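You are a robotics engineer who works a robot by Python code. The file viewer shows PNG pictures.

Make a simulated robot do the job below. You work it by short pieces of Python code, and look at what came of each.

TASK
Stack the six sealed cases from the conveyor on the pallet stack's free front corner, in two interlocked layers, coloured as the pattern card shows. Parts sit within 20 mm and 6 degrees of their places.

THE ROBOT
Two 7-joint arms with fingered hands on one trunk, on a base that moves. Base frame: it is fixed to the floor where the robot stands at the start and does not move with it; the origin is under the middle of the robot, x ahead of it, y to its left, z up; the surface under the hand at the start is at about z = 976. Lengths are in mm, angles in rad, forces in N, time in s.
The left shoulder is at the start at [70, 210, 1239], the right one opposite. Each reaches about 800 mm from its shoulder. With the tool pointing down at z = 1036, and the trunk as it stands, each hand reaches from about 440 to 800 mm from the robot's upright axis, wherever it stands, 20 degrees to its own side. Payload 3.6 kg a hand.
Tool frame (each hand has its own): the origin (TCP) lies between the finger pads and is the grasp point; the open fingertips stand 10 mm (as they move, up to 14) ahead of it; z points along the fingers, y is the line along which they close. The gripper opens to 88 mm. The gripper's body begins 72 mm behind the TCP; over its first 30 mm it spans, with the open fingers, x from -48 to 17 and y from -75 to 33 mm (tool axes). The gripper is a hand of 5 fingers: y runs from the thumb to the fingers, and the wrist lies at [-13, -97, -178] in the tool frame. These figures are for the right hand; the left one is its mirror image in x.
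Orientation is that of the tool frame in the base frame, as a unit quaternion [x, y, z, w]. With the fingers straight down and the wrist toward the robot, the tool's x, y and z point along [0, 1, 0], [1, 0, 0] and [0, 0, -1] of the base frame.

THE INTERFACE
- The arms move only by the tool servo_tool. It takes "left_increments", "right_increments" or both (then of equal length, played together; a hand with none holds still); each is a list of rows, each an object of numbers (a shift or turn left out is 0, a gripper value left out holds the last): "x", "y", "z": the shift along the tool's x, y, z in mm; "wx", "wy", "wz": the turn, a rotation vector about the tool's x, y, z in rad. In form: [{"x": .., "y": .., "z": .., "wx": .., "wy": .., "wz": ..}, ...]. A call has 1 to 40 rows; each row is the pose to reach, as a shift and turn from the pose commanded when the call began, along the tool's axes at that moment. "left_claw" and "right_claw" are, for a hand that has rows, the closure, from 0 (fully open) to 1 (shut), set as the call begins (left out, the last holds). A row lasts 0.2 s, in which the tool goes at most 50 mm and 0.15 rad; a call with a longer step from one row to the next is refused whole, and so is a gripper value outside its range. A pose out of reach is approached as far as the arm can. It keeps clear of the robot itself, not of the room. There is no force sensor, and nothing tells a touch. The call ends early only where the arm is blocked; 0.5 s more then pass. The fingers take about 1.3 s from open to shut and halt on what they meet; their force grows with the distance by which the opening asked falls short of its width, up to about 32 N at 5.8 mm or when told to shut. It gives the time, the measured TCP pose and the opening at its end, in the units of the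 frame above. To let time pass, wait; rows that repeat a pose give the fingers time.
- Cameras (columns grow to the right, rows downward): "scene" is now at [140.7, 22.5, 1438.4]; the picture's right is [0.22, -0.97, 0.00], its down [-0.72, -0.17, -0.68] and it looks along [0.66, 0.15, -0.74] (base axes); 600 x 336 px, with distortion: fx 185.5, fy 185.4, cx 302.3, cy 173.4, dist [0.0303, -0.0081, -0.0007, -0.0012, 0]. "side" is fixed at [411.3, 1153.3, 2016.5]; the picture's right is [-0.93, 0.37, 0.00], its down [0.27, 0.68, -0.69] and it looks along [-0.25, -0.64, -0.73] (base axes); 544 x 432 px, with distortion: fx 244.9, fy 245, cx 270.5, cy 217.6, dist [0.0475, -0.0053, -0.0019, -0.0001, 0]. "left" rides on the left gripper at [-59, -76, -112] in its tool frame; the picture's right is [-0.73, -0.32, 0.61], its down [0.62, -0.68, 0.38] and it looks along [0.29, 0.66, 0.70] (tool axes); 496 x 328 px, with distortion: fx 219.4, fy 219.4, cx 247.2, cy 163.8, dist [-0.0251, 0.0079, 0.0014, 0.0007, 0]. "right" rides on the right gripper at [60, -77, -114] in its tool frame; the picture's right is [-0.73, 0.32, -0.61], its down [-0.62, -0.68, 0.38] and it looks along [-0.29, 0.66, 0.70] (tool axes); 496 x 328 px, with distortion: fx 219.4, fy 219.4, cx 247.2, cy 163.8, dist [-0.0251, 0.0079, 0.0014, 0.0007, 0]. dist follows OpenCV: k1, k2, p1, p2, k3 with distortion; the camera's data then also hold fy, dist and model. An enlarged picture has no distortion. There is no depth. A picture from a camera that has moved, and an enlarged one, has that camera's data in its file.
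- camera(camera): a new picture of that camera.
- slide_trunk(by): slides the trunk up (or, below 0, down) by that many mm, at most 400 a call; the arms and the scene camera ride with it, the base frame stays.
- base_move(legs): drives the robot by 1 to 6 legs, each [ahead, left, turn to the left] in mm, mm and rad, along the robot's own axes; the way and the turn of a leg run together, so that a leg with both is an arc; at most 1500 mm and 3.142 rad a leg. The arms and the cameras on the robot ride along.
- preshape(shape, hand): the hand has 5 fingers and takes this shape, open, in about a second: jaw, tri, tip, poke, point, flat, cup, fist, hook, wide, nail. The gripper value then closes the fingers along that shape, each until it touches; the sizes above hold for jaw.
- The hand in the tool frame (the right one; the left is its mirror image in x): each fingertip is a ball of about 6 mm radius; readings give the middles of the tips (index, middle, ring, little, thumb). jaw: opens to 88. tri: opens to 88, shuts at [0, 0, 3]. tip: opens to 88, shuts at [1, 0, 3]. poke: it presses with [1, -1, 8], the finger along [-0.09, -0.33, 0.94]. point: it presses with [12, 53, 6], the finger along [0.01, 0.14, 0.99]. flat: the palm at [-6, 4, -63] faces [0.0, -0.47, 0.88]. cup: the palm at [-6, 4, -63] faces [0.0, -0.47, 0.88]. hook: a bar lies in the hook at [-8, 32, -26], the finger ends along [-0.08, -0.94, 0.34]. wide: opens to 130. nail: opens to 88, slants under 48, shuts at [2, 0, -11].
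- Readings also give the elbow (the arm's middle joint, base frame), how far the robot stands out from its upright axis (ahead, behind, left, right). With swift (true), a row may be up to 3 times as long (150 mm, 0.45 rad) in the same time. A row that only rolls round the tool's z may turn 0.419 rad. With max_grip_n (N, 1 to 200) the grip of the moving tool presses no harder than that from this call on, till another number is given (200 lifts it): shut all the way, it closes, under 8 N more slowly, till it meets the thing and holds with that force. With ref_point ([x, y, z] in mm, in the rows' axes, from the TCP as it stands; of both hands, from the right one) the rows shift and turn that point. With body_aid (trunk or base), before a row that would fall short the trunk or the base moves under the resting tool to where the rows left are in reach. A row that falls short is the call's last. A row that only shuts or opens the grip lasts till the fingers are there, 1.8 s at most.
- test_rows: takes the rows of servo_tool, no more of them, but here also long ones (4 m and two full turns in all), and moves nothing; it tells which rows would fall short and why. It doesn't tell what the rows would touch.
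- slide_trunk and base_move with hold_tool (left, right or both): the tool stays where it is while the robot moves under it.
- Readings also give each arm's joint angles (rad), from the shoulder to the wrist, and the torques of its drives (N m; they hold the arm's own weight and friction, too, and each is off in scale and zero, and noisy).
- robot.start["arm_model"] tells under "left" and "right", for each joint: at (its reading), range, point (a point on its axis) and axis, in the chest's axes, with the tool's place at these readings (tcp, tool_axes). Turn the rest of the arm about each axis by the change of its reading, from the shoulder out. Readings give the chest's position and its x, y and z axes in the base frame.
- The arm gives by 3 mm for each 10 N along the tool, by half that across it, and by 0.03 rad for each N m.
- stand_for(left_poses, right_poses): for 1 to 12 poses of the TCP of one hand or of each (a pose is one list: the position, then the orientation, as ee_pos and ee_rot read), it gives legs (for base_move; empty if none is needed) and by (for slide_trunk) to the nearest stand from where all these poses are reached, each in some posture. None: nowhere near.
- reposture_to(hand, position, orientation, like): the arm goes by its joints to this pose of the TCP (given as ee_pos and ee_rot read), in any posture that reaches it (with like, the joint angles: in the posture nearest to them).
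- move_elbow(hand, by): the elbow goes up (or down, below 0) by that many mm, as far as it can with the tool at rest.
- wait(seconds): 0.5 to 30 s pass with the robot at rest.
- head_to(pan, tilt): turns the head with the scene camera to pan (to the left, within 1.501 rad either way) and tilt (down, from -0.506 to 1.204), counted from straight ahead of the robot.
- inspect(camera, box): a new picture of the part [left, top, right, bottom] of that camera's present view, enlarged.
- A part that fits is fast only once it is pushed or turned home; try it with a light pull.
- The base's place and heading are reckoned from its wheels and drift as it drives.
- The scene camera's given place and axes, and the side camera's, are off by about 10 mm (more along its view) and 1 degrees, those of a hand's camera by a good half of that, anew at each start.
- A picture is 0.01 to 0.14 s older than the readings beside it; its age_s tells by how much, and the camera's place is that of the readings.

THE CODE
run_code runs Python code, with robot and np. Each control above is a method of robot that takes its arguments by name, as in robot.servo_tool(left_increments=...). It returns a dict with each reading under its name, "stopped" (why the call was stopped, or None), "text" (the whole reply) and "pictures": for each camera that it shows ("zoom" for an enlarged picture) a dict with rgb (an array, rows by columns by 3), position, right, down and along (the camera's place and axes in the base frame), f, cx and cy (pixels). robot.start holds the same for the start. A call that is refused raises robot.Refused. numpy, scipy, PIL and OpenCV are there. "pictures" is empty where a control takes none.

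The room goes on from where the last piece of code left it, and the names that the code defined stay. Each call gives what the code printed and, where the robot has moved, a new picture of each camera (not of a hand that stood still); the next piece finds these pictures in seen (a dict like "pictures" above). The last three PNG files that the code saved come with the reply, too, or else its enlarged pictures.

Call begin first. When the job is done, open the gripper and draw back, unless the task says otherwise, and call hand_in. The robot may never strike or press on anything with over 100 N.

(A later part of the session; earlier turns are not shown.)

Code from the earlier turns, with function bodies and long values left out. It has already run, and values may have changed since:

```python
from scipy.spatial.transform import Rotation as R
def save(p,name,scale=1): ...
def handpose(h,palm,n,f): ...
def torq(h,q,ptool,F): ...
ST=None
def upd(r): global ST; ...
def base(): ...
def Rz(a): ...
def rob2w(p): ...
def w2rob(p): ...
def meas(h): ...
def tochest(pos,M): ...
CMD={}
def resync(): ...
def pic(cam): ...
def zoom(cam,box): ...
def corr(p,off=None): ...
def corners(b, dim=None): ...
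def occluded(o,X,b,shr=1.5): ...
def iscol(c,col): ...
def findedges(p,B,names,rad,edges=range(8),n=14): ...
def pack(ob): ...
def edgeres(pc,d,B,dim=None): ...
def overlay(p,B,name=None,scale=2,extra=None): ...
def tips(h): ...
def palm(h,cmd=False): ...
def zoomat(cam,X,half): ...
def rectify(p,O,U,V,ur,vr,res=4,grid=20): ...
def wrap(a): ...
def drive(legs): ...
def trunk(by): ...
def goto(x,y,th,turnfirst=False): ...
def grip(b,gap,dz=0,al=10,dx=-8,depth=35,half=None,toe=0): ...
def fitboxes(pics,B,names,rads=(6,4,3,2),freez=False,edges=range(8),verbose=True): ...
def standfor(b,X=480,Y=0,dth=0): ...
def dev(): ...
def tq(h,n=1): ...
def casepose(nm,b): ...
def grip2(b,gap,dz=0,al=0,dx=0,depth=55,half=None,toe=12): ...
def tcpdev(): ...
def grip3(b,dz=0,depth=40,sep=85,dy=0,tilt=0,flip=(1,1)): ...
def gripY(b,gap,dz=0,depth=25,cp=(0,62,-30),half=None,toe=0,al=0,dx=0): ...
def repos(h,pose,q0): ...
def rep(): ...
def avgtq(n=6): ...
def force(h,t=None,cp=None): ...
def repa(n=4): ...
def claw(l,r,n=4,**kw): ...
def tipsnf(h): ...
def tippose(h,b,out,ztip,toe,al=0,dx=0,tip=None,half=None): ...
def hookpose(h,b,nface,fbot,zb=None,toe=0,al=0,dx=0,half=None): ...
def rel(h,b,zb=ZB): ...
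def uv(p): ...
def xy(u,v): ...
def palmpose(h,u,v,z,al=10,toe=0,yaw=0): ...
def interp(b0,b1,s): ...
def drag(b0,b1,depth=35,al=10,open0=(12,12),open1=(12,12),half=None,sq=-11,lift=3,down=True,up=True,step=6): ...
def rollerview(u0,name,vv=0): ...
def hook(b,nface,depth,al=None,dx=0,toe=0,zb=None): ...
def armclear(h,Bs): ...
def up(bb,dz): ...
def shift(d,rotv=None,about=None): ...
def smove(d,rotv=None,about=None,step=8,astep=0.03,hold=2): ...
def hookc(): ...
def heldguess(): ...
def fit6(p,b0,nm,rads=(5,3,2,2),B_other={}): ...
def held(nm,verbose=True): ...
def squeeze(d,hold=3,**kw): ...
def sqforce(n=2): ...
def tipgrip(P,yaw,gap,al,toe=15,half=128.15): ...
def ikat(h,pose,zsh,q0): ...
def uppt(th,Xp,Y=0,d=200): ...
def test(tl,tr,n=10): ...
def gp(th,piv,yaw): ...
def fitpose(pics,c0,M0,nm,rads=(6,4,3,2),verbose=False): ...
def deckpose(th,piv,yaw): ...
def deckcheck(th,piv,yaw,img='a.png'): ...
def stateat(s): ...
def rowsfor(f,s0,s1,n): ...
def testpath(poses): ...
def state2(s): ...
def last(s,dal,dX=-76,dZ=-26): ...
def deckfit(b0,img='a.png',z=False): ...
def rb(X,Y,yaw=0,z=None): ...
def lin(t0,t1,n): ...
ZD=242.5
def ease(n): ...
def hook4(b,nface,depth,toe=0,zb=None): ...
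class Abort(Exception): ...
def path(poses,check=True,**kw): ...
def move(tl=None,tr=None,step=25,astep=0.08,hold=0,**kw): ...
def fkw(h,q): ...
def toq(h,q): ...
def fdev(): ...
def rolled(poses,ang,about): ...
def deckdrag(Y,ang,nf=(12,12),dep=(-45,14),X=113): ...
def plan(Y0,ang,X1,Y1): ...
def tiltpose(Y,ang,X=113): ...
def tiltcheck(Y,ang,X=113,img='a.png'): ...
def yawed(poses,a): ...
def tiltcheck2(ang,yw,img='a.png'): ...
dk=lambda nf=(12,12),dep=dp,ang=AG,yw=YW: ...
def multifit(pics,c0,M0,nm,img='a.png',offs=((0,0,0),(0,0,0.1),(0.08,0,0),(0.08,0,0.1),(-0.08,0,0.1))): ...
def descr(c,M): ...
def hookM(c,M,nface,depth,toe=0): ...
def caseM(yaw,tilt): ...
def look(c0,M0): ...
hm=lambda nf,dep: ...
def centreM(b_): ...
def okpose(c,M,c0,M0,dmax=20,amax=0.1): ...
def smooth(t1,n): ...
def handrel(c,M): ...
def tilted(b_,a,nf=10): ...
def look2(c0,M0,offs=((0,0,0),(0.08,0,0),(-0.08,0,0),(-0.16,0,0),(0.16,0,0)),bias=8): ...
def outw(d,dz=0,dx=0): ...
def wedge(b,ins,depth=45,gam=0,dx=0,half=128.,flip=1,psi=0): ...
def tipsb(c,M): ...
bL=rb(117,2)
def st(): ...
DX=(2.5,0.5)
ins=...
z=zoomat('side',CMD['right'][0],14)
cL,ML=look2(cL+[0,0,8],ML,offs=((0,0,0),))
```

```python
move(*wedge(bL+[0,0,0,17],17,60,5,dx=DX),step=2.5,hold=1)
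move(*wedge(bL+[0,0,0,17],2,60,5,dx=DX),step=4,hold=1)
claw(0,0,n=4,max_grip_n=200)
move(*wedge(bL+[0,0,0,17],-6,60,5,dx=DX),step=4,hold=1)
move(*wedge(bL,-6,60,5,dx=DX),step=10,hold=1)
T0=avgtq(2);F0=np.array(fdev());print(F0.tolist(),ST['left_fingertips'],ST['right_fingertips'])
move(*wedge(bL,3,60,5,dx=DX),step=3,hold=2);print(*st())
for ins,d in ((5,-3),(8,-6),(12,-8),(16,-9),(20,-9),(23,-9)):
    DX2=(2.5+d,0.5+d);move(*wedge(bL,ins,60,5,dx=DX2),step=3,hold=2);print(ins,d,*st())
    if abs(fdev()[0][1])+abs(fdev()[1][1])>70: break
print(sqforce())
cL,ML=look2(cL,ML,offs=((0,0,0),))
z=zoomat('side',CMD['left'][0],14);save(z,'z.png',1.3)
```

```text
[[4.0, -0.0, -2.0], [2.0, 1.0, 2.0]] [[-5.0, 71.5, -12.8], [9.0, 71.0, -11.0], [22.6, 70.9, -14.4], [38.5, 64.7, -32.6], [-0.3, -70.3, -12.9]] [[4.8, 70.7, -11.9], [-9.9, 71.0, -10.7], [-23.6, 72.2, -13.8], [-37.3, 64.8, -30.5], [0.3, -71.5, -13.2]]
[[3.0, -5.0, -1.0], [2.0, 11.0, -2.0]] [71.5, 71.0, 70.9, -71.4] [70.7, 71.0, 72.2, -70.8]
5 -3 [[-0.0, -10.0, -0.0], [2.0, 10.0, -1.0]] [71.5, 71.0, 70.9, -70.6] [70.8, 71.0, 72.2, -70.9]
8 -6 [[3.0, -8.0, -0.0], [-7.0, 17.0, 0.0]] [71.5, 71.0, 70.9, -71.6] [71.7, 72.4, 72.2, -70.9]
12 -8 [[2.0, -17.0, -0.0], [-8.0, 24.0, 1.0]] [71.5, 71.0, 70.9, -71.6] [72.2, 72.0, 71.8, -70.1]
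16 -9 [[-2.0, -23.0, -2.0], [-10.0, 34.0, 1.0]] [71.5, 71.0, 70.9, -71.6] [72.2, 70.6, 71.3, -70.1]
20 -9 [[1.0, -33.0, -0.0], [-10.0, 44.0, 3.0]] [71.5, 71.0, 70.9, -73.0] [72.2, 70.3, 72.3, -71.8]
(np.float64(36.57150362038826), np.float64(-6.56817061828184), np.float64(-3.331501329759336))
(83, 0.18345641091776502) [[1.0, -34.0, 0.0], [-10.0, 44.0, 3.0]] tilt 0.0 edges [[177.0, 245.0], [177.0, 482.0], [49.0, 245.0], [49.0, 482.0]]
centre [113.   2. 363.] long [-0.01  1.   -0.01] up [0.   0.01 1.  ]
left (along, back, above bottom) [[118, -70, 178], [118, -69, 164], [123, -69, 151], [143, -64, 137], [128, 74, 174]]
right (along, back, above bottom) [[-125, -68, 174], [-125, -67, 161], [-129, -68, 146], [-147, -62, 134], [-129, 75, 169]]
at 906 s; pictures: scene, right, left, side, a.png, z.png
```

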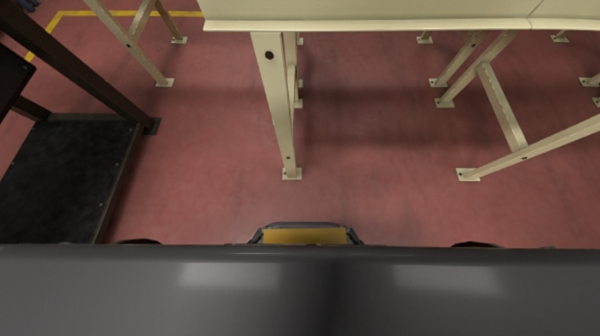

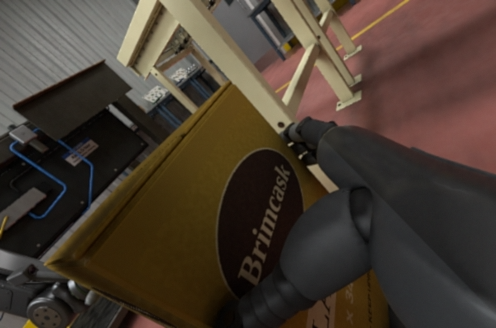

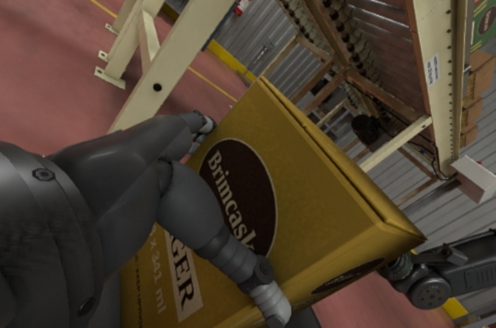

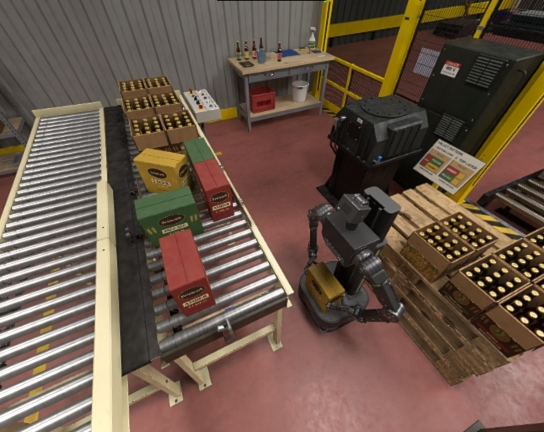

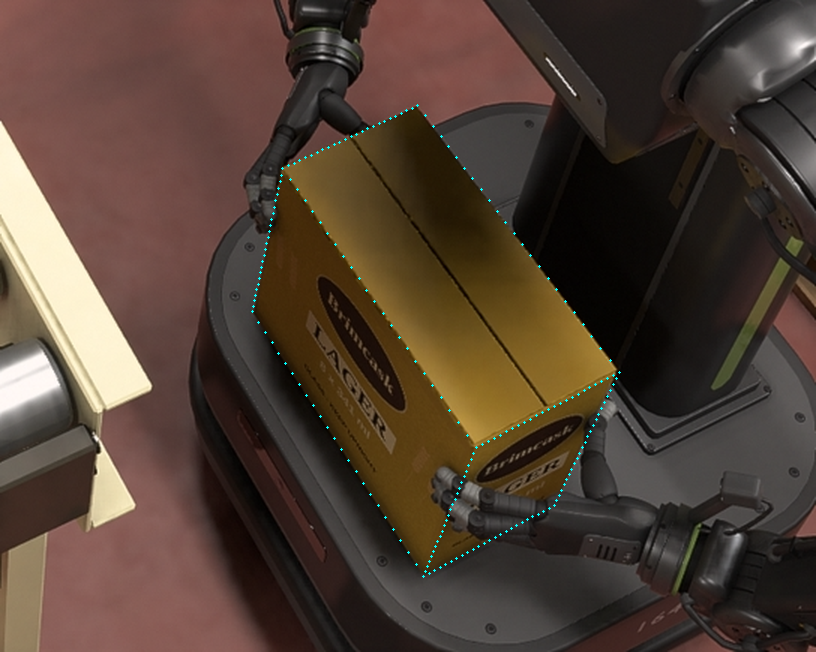

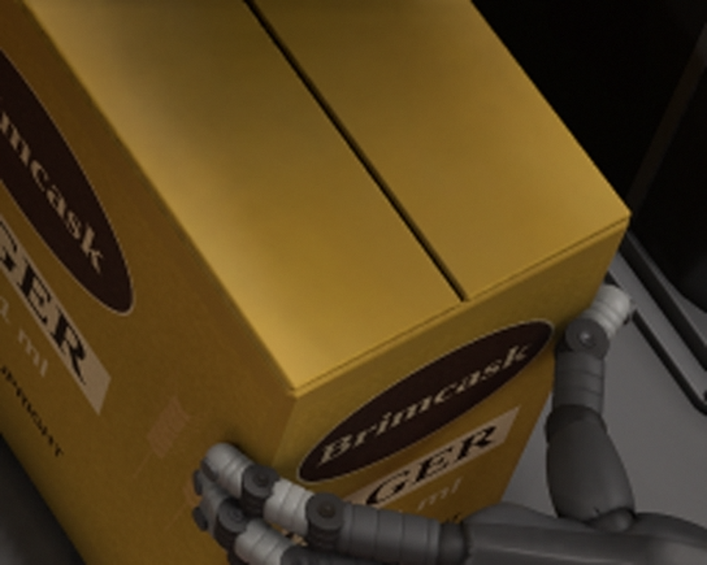

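```python
DX2=(2.5-12,0.5-7)
move(*wedge(bL,19,60,5,dx=DX2),step=3,hold=2);print(*st())
for dzz in (5,10,15,20,25):
    move(*wedge(bL+[0,0,0,dzz],19,60,5,dx=DX2),step=2.5,hold=2);print(dzz,*st())
print(sqforce())
cL,ML=look2(cL+[0,0,8],ML,offs=((0,0,0),))
print(ST['left_fingertips'],ST['right_fingertips'])
```

```text
[[-3.0, -33.0, 2.0], [-5.0, 41.0, 3.0]] [71.5, 71.0, 72.2, -71.2] [71.0, 70.2, 70.6, -71.8]
5 [[-3.0, -30.0, 8.0], [-6.0, 43.0, 5.0]] [71.5, 71.0, 72.2, -70.7] [70.9, 71.6, 70.8, -70.6]
10 [[4.0, -33.0, 10.0], [-3.0, 37.0, 18.0]] [70.6, 71.0, 72.2, -70.8] [69.9, 71.6, 70.8, -71.0]
15 [[5.0, -35.0, 15.0], [-0.0, 35.0, 17.0]] [70.1, 71.0, 72.2, -71.8] [70.1, 71.6, 70.8, -72.1]
20 [[2.0, -34.0, 13.0], [0.0, 34.0, 15.0]] [70.8, 71.0, 72.2, -71.0] [69.8, 71.6, 70.8, -71.9]
25 [[4.0, -34.0, 16.0], [1.0, 34.0, 18.0]] [70.8, 71.0, 72.2, -71.5] [71.7, 71.6, 70.8, -70.9]
(np.float64(33.787735402587984), np.float64(17.355568736215453), np.float64(24.215782622041047))
(84, 0.14836022015625605) [[4.0, -34.0, 16.0], [1.0, 34.0, 18.0]] tilt 3.9 edges [[162.0, 250.0], [178.0, 486.0], [34.0, 259.0], [50.0, 495.0]]
centre [106.   4. 372.] long [-0.01  1.   -0.01] up [0.07 0.01 1.  ]
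left (along, back, above bottom) [[117, -66, 192], [117, -68, 179], [121, -70, 165], [142, -65, 151], [126, 74, 178]]
right (along, back, above bottom) [[-125, -69, 188], [-123, -70, 175], [-128, -70, 161], [-146, -65, 148], [-130, 74, 174]]
[[-4.5, 70.1, -12.1], [9.0, 71.0, -11.0], [23.1, 72.2, -14.1], [38.5, 64.7, -32.6], [0.5, -71.5, -13.7]] [[4.3, 71.7, -13.2], [-8.8, 71.6, -10.3], [-22.7, 70.8, -14.1], [-37.3, 64.8, -30.5], [-0.7, -72.2, -14.0]]
at 916 s; pictures: scene, right, left, side, a.png
```

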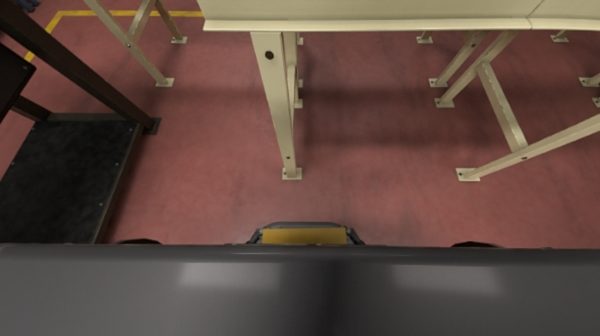

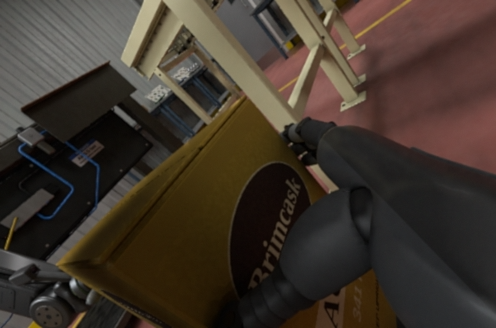

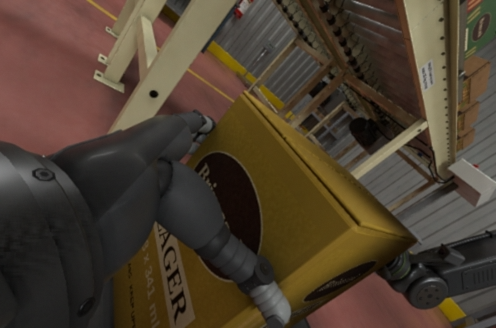

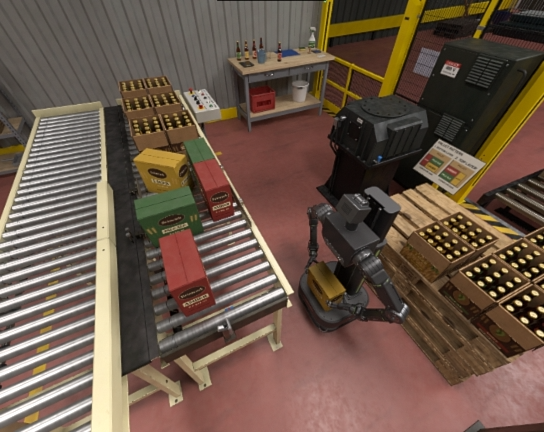

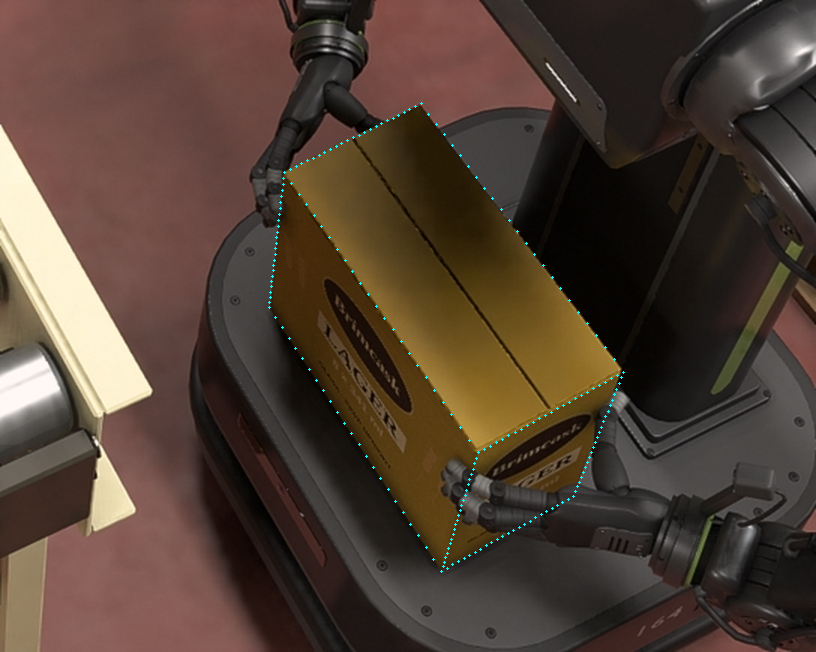

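```python
def lk(c0,M0,offs=((0,0,0),),bias=8):
    z=zoomat('side',c0,45);z['rs']=2.5;c,M,q=multifit([z],c0+M0[:,0]*bias,M0,'L',offs=offs);c=c-M[:,0]*bias
    Mr=Rz(-base()[2])@M
    print(q[0],round(q[1],2),fdev(),'c',w2rob(c).round(1),'tilt',np.degrees(np.arcsin(Mr[0,2])).round(1),np.degrees(np.arcsin(Mr[1,2])).round(1),[(((tips(h)-c)@M)+[0,0,118.5])[[1,4]].round(0).astype(int).tolist() for h in ('left','right')]);return c,M
path(smooth(wedge(bL+[0,0,0,35],20,60,5,dx=DX2),6))
cL,ML=lk(cL+[0,0,8],ML)
for i in range(3):
    upd(robot.wait(seconds=5));cL,ML=lk(cL,ML)
```

```text
86 0.1 [[5.0, -35.0, 15.0], [4.0, 37.0, 21.0]] c [106.6   3.4 381.6] tilt 3.4 0.8 [[[117, -68, 180], [127, 74, 179]], [[-123, -69, 174], [-130, 75, 175]]]
86 0.12 [[5.0, -35.0, 14.0], [4.0, 37.0, 21.0]] c [106.2   3.6 381.2] tilt 3.4 0.7 [[[117, -68, 180], [126, 75, 181]], [[-123, -69, 175], [-129, 75, 175]]]
86 0.12 [[5.0, -36.0, 14.0], [4.0, 37.0, 21.0]] c [106.5   3.7 381.2] tilt 3.3 0.8 [[[117, -68, 180], [126, 74, 180]], [[-123, -69, 174], [-130, 75, 175]]]
87 0.12 [[5.0, -35.0, 14.0], [4.0, 37.0, 21.0]] c [106.6   3.7 380.9] tilt 3.3 0.7 [[[117, -68, 180], [126, 74, 181]], [[-123, -69, 175], [-130, 74, 176]]]
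at 933 s; pictures: scene, right, left, side, a.png
```

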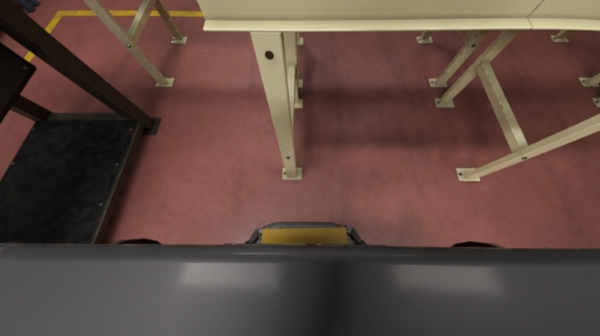

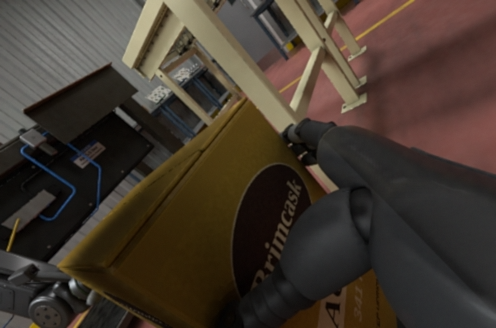

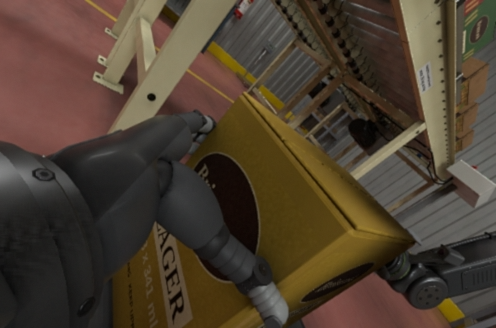

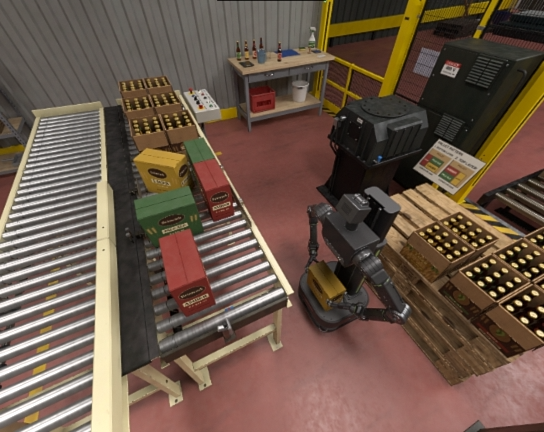

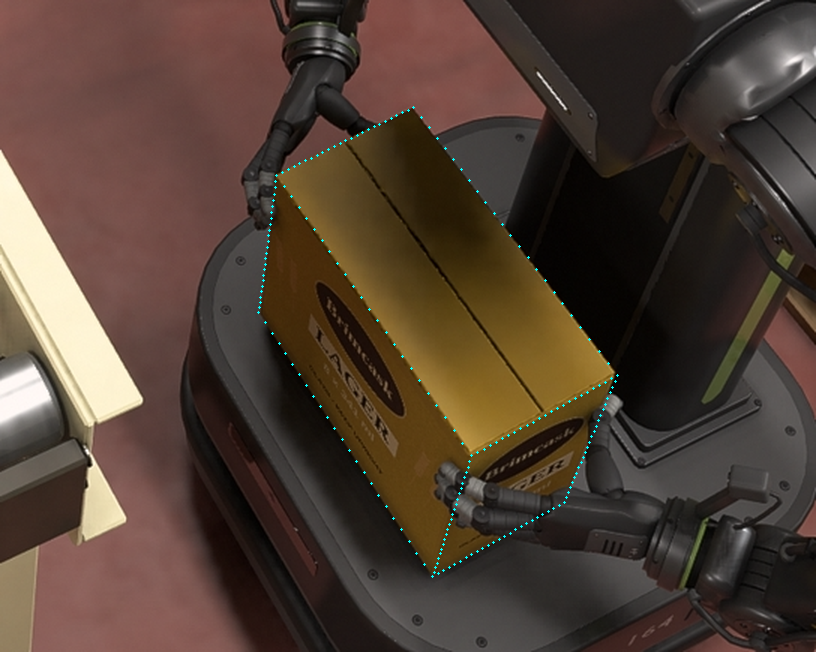

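```python
def carry(legs,c,M,dmax=6,amax=0.06):
    b0=base();drive(legs);b1=base();Rr=Rz(b1[2]-b0[2]);c0=np.r_[b1[:2],0]+Rr@(c-np.r_[b0[:2],0]);M0=Rr@M
    c,M=lk(c0,M0);okpose(c,M,c0,M0,dmax,amax);return c,M
cL,ML=carry([[30,0,0]],cL,ML)
cL,ML=carry([[0,-60,0]],cL,ML)
cL,ML=carry([[0,-200,0]],cL,ML,dmax=12)
```

```text
base [-332.9  487.2] 4.53
86 0.17 [[5.0, -35.0, 14.0], [3.0, 37.0, 21.0]] c [105.4   0.8 380.6] tilt 3.3 0.7 [[[118, -68, 181], [127, 74, 182]], [[-123, -70, 177], [-129, 72, 178]]]
base [-326.3  426.4] 4.58
87 0.12 [[5.0, -35.0, 14.0], [3.0, 37.0, 21.0]] c [102.5   2.1 380. ] tilt 3.3 0.8 [[[119, -69, 182], [128, 73, 182]], [[-123, -71, 177], [-129, 72, 178]]]
base [-312.3  231.6] 5.1
90 0.14 [[5.0, -35.0, 14.0], [3.0, 37.0, 21.0]] c [101.4  -3.2 378.7] tilt 3.2 1.0 [[[118, -72, 184], [126, 70, 185]], [[-122, -76, 178], [-129, 66, 178]]]
at 944 s; pictures: scene, right, left, side, a.png
```

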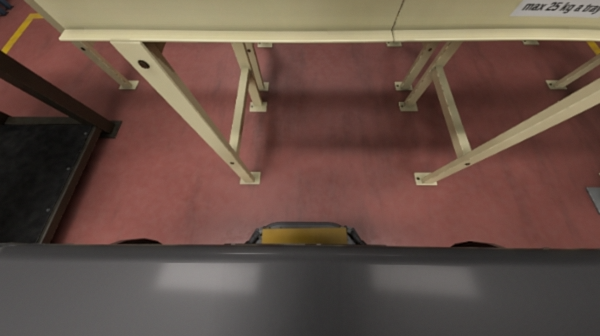

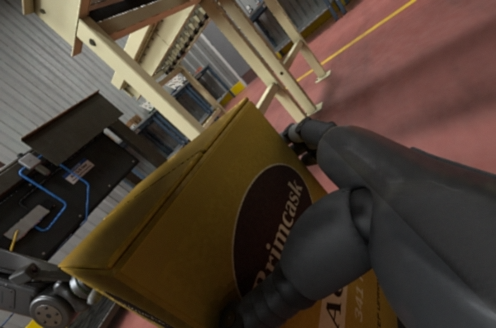

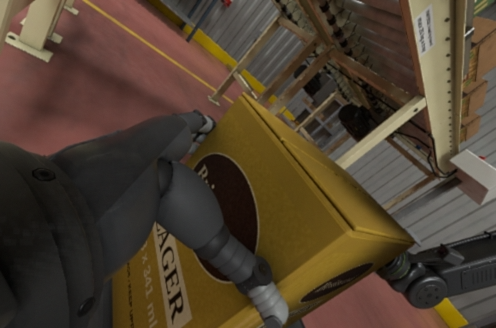

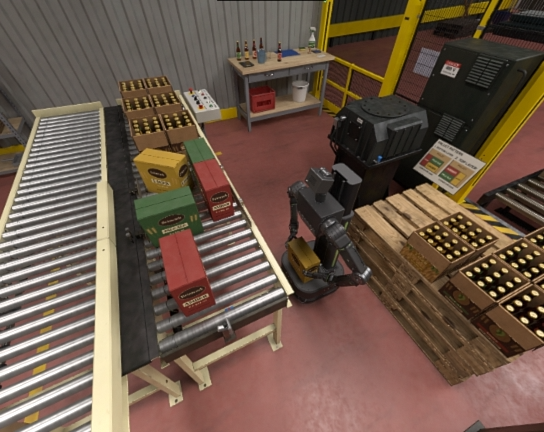

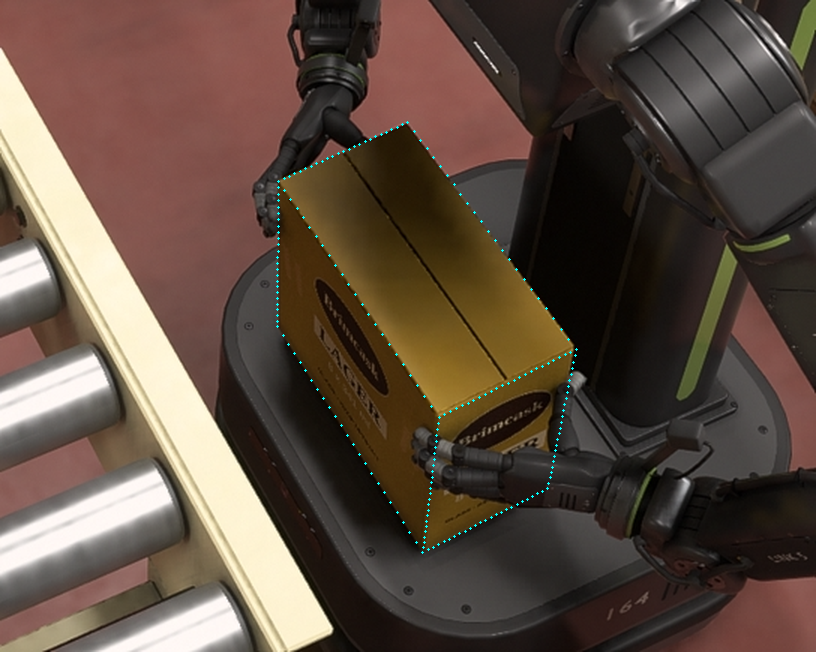

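```python
print(ST['stands out'],ST['left_elbow'],ST['chest position'])
cL,ML=lk(cL,ML);z0=cL[2]
n=0
for i in range(7):
    squeeze(-1,hold=5);n+=1;cL,ML=lk(cL,ML)
    if cL[2]<z0-3: break
squeeze(n,hold=3);cL,ML=lk(cL,ML);print(n)
```

```text
[267.0, 267.0, 489.0, 490.0] [-369.0, 640.1, 711.4] [-312.7, 228.9, 925.6]
90 0.14 [[5.0, -35.0, 14.0], [3.0, 37.0, 21.0]] c [101.4  -3.2 378.7] tilt 3.3 1.0 [[[118, -72, 184], [126, 70, 185]], [[-122, -76, 178], [-129, 66, 178]]]
89 0.14 [[7.0, -37.0, 17.0], [1.0, 34.0, 17.0]] c [101.5  -2.9 379.1] tilt 3.2 1.1 [[[119, -71, 183], [127, 71, 184]], [[-123, -76, 178], [-130, 66, 179]]]
89 0.16 [[6.0, -34.0, 20.0], [0.0, 32.0, 17.0]] c [101.7  -3.  378.5] tilt 3.1 1.1 [[[119, -71, 182], [127, 71, 184]], [[-123, -77, 179], [-130, 65, 179]]]
90 0.17 [[6.0, -32.0, 19.0], [4.0, 32.0, 20.0]] c [101.7  -3.  376.8] tilt 2.9 1.0 [[[119, -72, 184], [128, 70, 185]], [[-124, -75, 179], [-130, 67, 181]]]
89 0.19 [[3.0, -31.0, 16.0], [5.0, 30.0, 20.0]] c [100.1  -3.7 372.5] tilt 3.2 1.1 [[[120, -74, 190], [129, 68, 191]], [[-124, -76, 184], [-130, 66, 184]]]
87 0.19 [[3.0, -41.0, 15.0], [7.0, 37.0, 19.0]] c [ 98.3  -3.  370. ] tilt 4.1 0.9 [[[119, -74, 194], [128, 67, 192]], [[-123, -75, 189], [-130, 67, 186]]]
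4
at 951 s; pictures: scene, side, a.png
```

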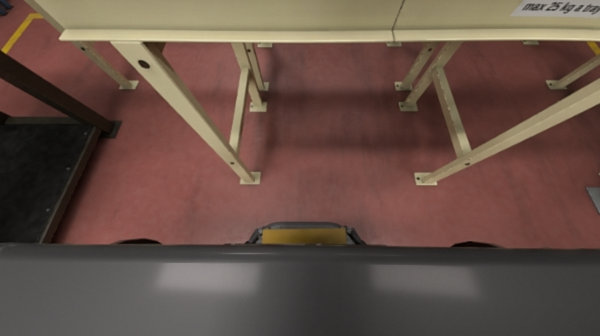

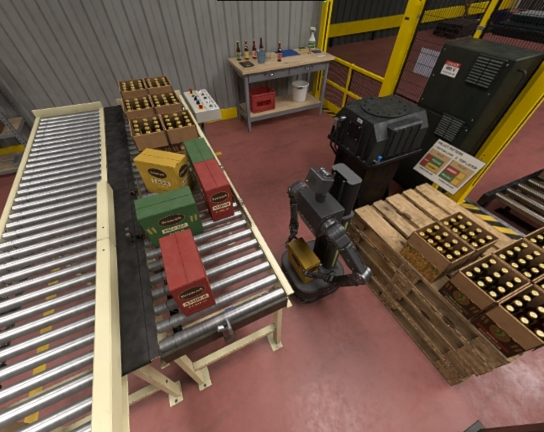

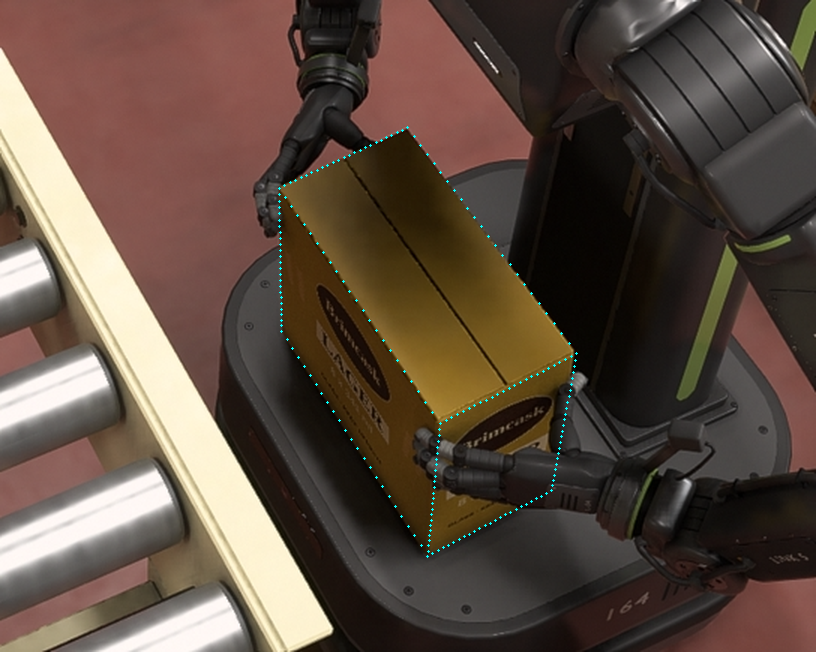

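```python
def gcen(): return (CMD['left'][0]+CMD['right'][0])/2
def gax():
    u=CMD['left'][0]-CMD['right'][0];return u/np.linalg.norm(u)
def gmove(c,M,d=(0,0,0),rv=(0,0,0),step=6,astep=0.025,dmax=8,amax=0.08,look=True):
    ab=gcen();smove(d,rv,ab,step=step,astep=astep);Rm=R.from_rotvec(np.array(rv,float)).as_matrix()
    c0=ab+Rm@(c-ab)+np.array(d,float);M0=Rm@M
    if not look: return c0,M0
    c,M=lk(c0,M0);okpose(c,M,c0,M0,dmax,amax);return c,M
cL,ML=gmove(cL,ML,Rz(base()[2])@[25,0,22])
cL,ML=gmove(cL,ML,Rz(base()[2])@[15,0,0],gax()*0.21)
print('low edge',(cL-ML[:,2]*118.5-ML[:,1]*64)[2].round(0))
z0=cL[2];n=0
for i in range(8):
    squeeze(-1,hold=5);n+=1;cL,ML=lk(cL,ML)
    if cL[2]<z0-3: break
squeeze(n,hold=3);cL,ML=lk(cL,ML);print(n)
```

```text
87 0.14 [[6.0, -37.0, 17.0], [6.0, 37.0, 20.0]] c [125.   -1.3 391.8] tilt 4.2 0.6 [[[116, -71, 192], [126, 70, 190]], [[-124, -74, 189], [-131, 68, 187]]]
65 0.15 [[6.0, -35.0, 12.0], [3.0, 36.0, 13.0]] c [ 77.2 -33.6 307.8] tilt 20.9 -0.3 [[[150, -77, 295], [157, 65, 282]], [[-90, -81, 299], [-98, 61, 284]]]
Traceback (most recent call last):
  File "code102", line 10, in <module>
    cL,ML=gmove(cL,ML,Rz(base()[2])@[15,0,0],gax()*0.21)
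          ~~~~~^^^^^^^^^^^^^^^^^^^^^^^^^^^^^^^^^^^^^^^^^
  File "code102", line 8, in gmove
    c,M=lk(c0,M0);okpose(c,M,c0,M0,dmax,amax);return c,M
                  ~~~~~~^^^^^^^^^^^^^^^^^^^^^
  File "code80", line 4, in okpose
    if np.linalg.norm(c-c0)>dmax or a>amax: raise Abort('case off by %.0f mm %.2f rad'%(np.linalg.norm(c-c0),a))
                                            ^^^^^^^^^^^^^^^^^^^^^^^^^^^^^^^^^^^^^^^^^^^^^^^^^^^^^^^^^^^^^^^^^^^^
Abort: case off by 104 mm 0.08 rad
at 957 s; pictures: scene, right, left, side, a.png
```

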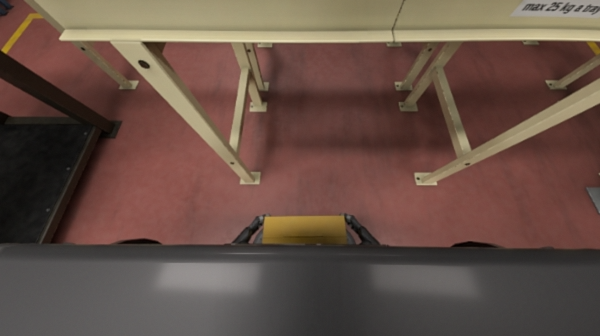

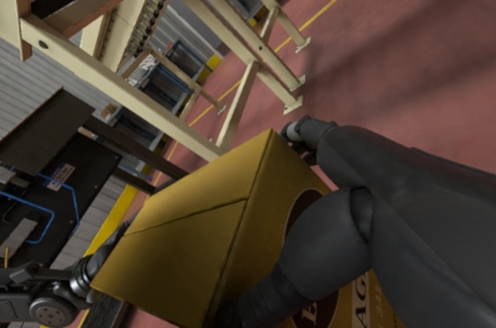

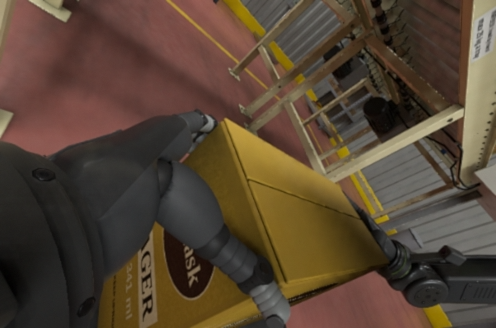

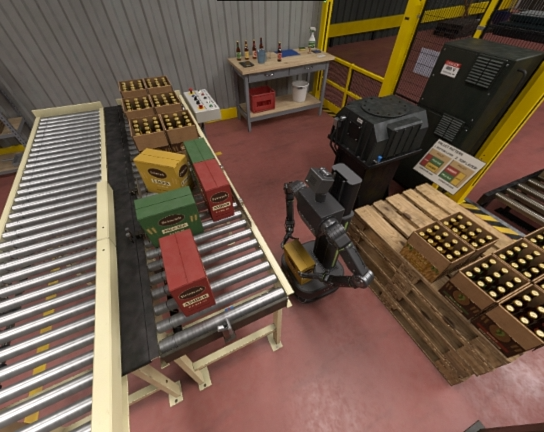

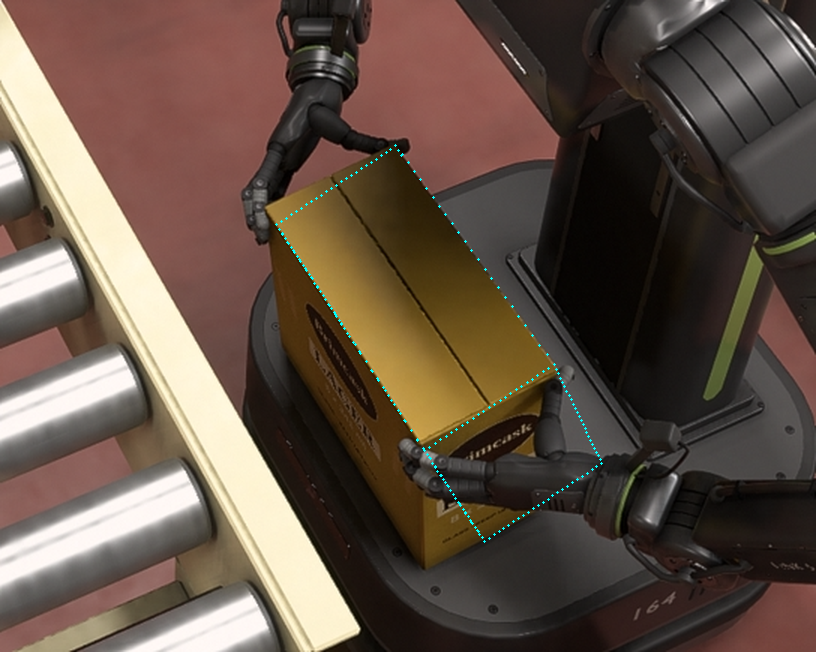

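```python
c0,M0=centreM(rb(135,-3));M0=Rz(base()[2]+np.pi/2)
cL,ML=look2(c0,M0,offs=((0,0,0),(0.08,0,0),(-0.08,0,0),(0,0,0.08)))
print(ST['left_fingertips'],ST['right_fingertips'])
z=zoomat('side',CMD['left'][0],14);save(z,'z.png',1.3)
```

```text
(92, 0.15567857556458575) [[6.0, -35.0, 12.0], [3.0, 36.0, 13.0]] tilt 6.7 edges [[184.0, 245.0], [211.0, 480.0], [56.0, 259.0], [84.0, 495.0]]
centre [134.  -3. 370.] long [-0.    1.   -0.01] up [0.12 0.01 0.99]
left (along, back, above bottom) [[117, -71, 223], [117, -70, 205], [122, -70, 194], [142, -63, 180], [124, 71, 228]]
right (along, back, above bottom) [[-123, -74, 221], [-123, -74, 204], [-127, -74, 190], [-145, -67, 178], [-131, 68, 224]]
[[-7.3, 70.3, -12.7], [10.5, 70.8, -11.0], [22.7, 71.4, -14.4], [38.5, 64.7, -32.6], [0.0, -71.6, -13.3]] [[7.3, 69.8, -12.2], [-9.7, 70.5, -11.1], [-23.7, 71.8, -13.9], [-37.3, 64.8, -30.5], [0.5, -72.4, -13.7]]
at 957 s; pictures: a.png, z.png
```

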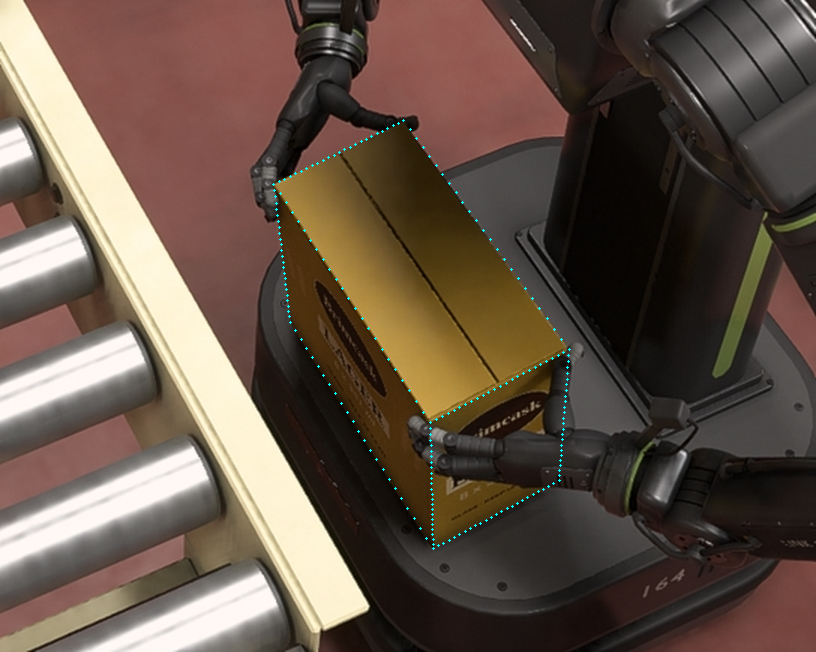

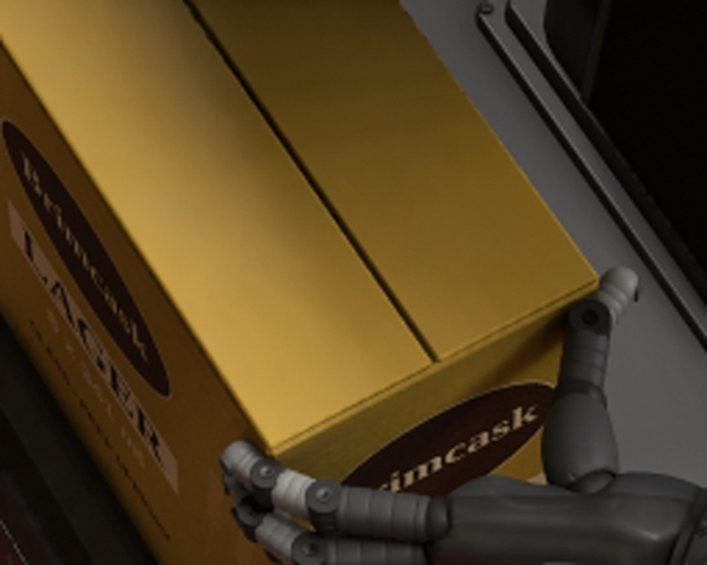

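```python
ab=cL-ML[:,2]*118.5-ML[:,1]*64
smove([0,0,-5],-gax()*0.125,ab,step=3,astep=0.015)
path(smooth(outw(24),10))
def wedge(b,ins,depth=90,gam=5,dx=0,rho=0,psi=0,half=128.):
    """wide hands on the two ends. ins: reach of the tips past the end face; gam: pitch down; rho: fingers up; psi: thumb deeper (deg)"""
    u=Rz(b[2])@[1,0,0];fw=Rz(b[2]-np.pi/2)@[1,0,0];out=[]
    ins,depth,gam,dx,psi,rho=[np.broadcast_to(v,2) for v in (ins,depth,gam,dx,psi,rho)]
    for k,(h,s) in enumerate((('left',1),('right',-1))):
        g=np.radians(gam[k]);zz=-s*u*np.cos(g)+np.array([0,0,-np.sin(g)]);yy=fw;M=np.stack([np.cross(yy,zz),yy,zz],1)
        M=Rz(s*np.radians(psi[k]))@R.from_rotvec(-u*np.radians(rho[k])).as_matrix()@M
        P=np.array([b[0],b[1],b[3]-depth[k]])+fw*dx[k]+s*u*(half-ins[k])
        out.append((P-M@np.array([-s*3.,0.,-12.]),M))
    return out
def tob(c,M,z=None): return np.r_[c[:2],np.arctan2(M[1,0],M[0,0]),c[2]+118.5 if z is None else z]
cL,ML=lk(cL+[0,0,-6],Rz(base()[2]+np.pi/2))
bL=tob(cL,ML,ZD+237)
for kw_ in (dict(),dict(rho=7),dict(psi=4)):
    p,M=wedge(bL,0,**kw_)[1];print(kw_,(((np.array(ST['right_fingertips'])@M.T+p-cL)@ML)+[0,0,118.5]).round(0).tolist())
```

```text
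86 0.22 [[-1.0, -9.0, 1.0], [4.0, -2.0, 2.0]] c [116.6  -3.6 362.6] tilt 0.3 0.8 [[[134, -72, 206], [131, 61, 224]], [[-136, -74, 202], [-133, 64, 219]]]
{} [[-128.0, -70.0, 146.0], [-129.0, -72.0, 132.0], [-134.0, -73.0, 118.0], [-150.0, -65.0, 105.0], [-127.0, 67.0, 138.0]]
{'rho': 7} [[-128.0, -69.0, 155.0], [-129.0, -73.0, 141.0], [-134.0, -75.0, 127.0], [-150.0, -69.0, 113.0], [-126.0, 66.0, 129.0]]
{'psi': 4} [[-133.0, -70.0, 146.0], [-134.0, -72.0, 132.0], [-139.0, -72.0, 118.0], [-154.0, -63.0, 105.0], [-122.0, 67.0, 138.0]]
at 963 s; pictures: scene, right, left, side, a.png
```

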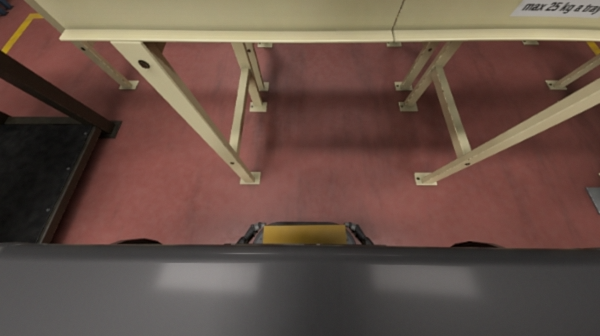

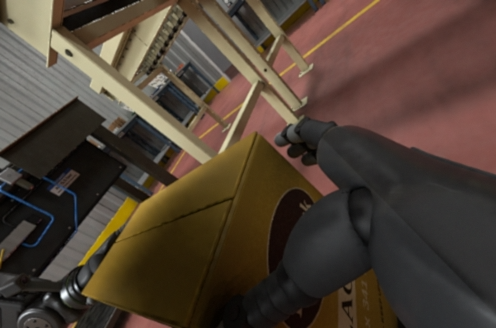

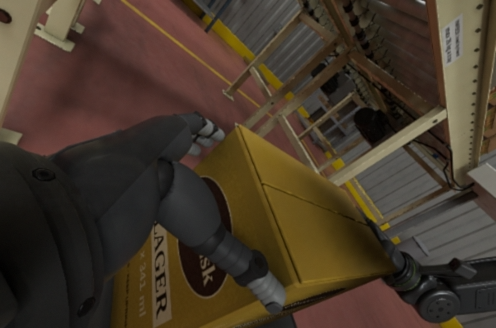

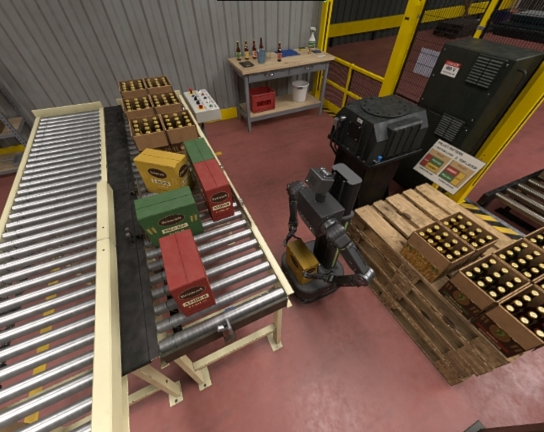

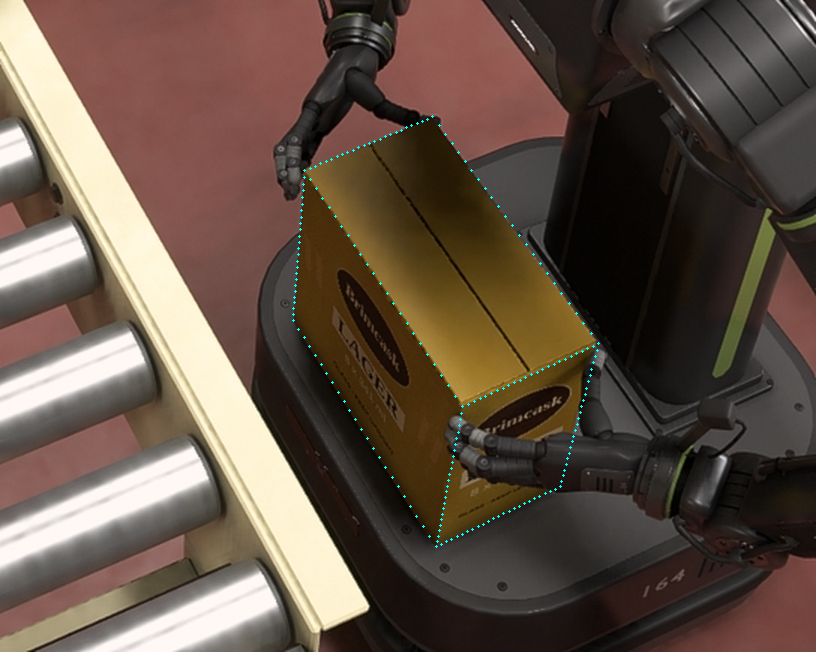

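```python
path(smooth(outw(12),4));print(ST['left_fingertips'],ST['right_fingertips'],fdev())
def Fsq():
    u=gax();return np.mean([(meas('left')[0]-CMD['left'][0])@u,-(meas('right')[0]-CMD['right'][0])@u])/0.37
def seat(b,F=38,dx0=0,back=5,verbose=True,**kw):
    move(*wedge(b,-12,dx=dx0,**kw),step=12,hold=1)
    move(*wedge(b,-2,dx=dx0,**kw),step=4,hold=1)
    move(*wedge(b,6,dx=dx0,**kw),step=3,hold=1)
    if verbose: print('touch',fdev())
    ins=10;move(*wedge(b,ins,dx=dx0-back,**kw),step=2,hold=2)
    for i in range(6):
        f=Fsq()
        if f>F-1.5: break
        ins+=min(4,(F-f)*0.4);move(*wedge(b,ins,dx=dx0-back,**kw),step=2,hold=2)
    if verbose: print('seated ins',round(ins,1),fdev())
    return ins
def trial(**kw):
    global cL,ML,bL
    bL=tob(cL,ML,ZD+237);bL[2]=base()[2]+np.pi/2+0.5*wrap(bL[2]-base()[2]-np.pi/2)
    seat(bL,dx0=-2,**kw)
    smove(Rz(base()[2])@[118-w2rob(cL)[0]+4,0,28],step=3);cL,ML=lk(cL+[0,0,15],ML)
    if cL[2]>372:
        z0=cL[2]
        for i in range(12):
            squeeze(-0.7,hold=4);z=cL[2];c,M=cL,ML;cL,ML=lk(cL,ML)
            if cL[2]<z0-3: break
        print('SLIP at',round(Fsq(),1))
    smove([0,0,-(cL[2]-363+5)],step=3);path(smooth(outw(32),8));cL,ML=lk(cL*[1,1,0]+[0,0,363],Rz(bL[2]))
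cL,ML=lk(cL,ML)
trial(rho=6)
```

```text
[[-5.0, 69.8, -12.9], [9.4, 70.8, -10.5], [23.7, 70.5, -13.8], [38.5, 64.7, -32.6], [0.0, -71.5, -12.6]] [[5.5, 69.8, -11.6], [-8.8, 71.8, -11.4], [-22.9, 72.9, -16.0], [-37.3, 64.8, -30.5], [0.2, -70.4, -13.0]] [[6.0, 2.0, 2.0], [4.0, -4.0, 2.0]]
93 0.2 [[6.0, 2.0, 2.0], [4.0, -4.0, 2.0]] c [115.9  -4.6 360.7] tilt 0.2 0.8 [[[143, -71, 207], [144, 70, 229]], [[-147, -74, 204], [-146, 67, 224]]]
touch [[-1.0, -15.0, 3.0], [1.0, 14.0, 6.0]]
seated ins 16.9 [[-11.0, -41.0, 3.0], [-9.0, 36.0, 4.0]]
77 0.2 [[8.0, -30.0, 10.0], [-3.0, 34.0, 16.0]] c [109.4  -1.3 361.9] tilt 0.1 0.8 [[[107, -86, 167], [130, 56, 160]], [[-133, -64, 167], [-123, 74, 150]]]
72 0.36 [[4.0, -1.0, 4.0], [4.0, -5.0, 5.0]] c [ 86.3 -35.9 323. ] tilt 2.0 10.5 [[[138, -122, 236], [162, 18, 226]], [[-139, -74, 184], [-113, 66, 174]]]
at 981 s; pictures: scene, right, left, side, a.png
```

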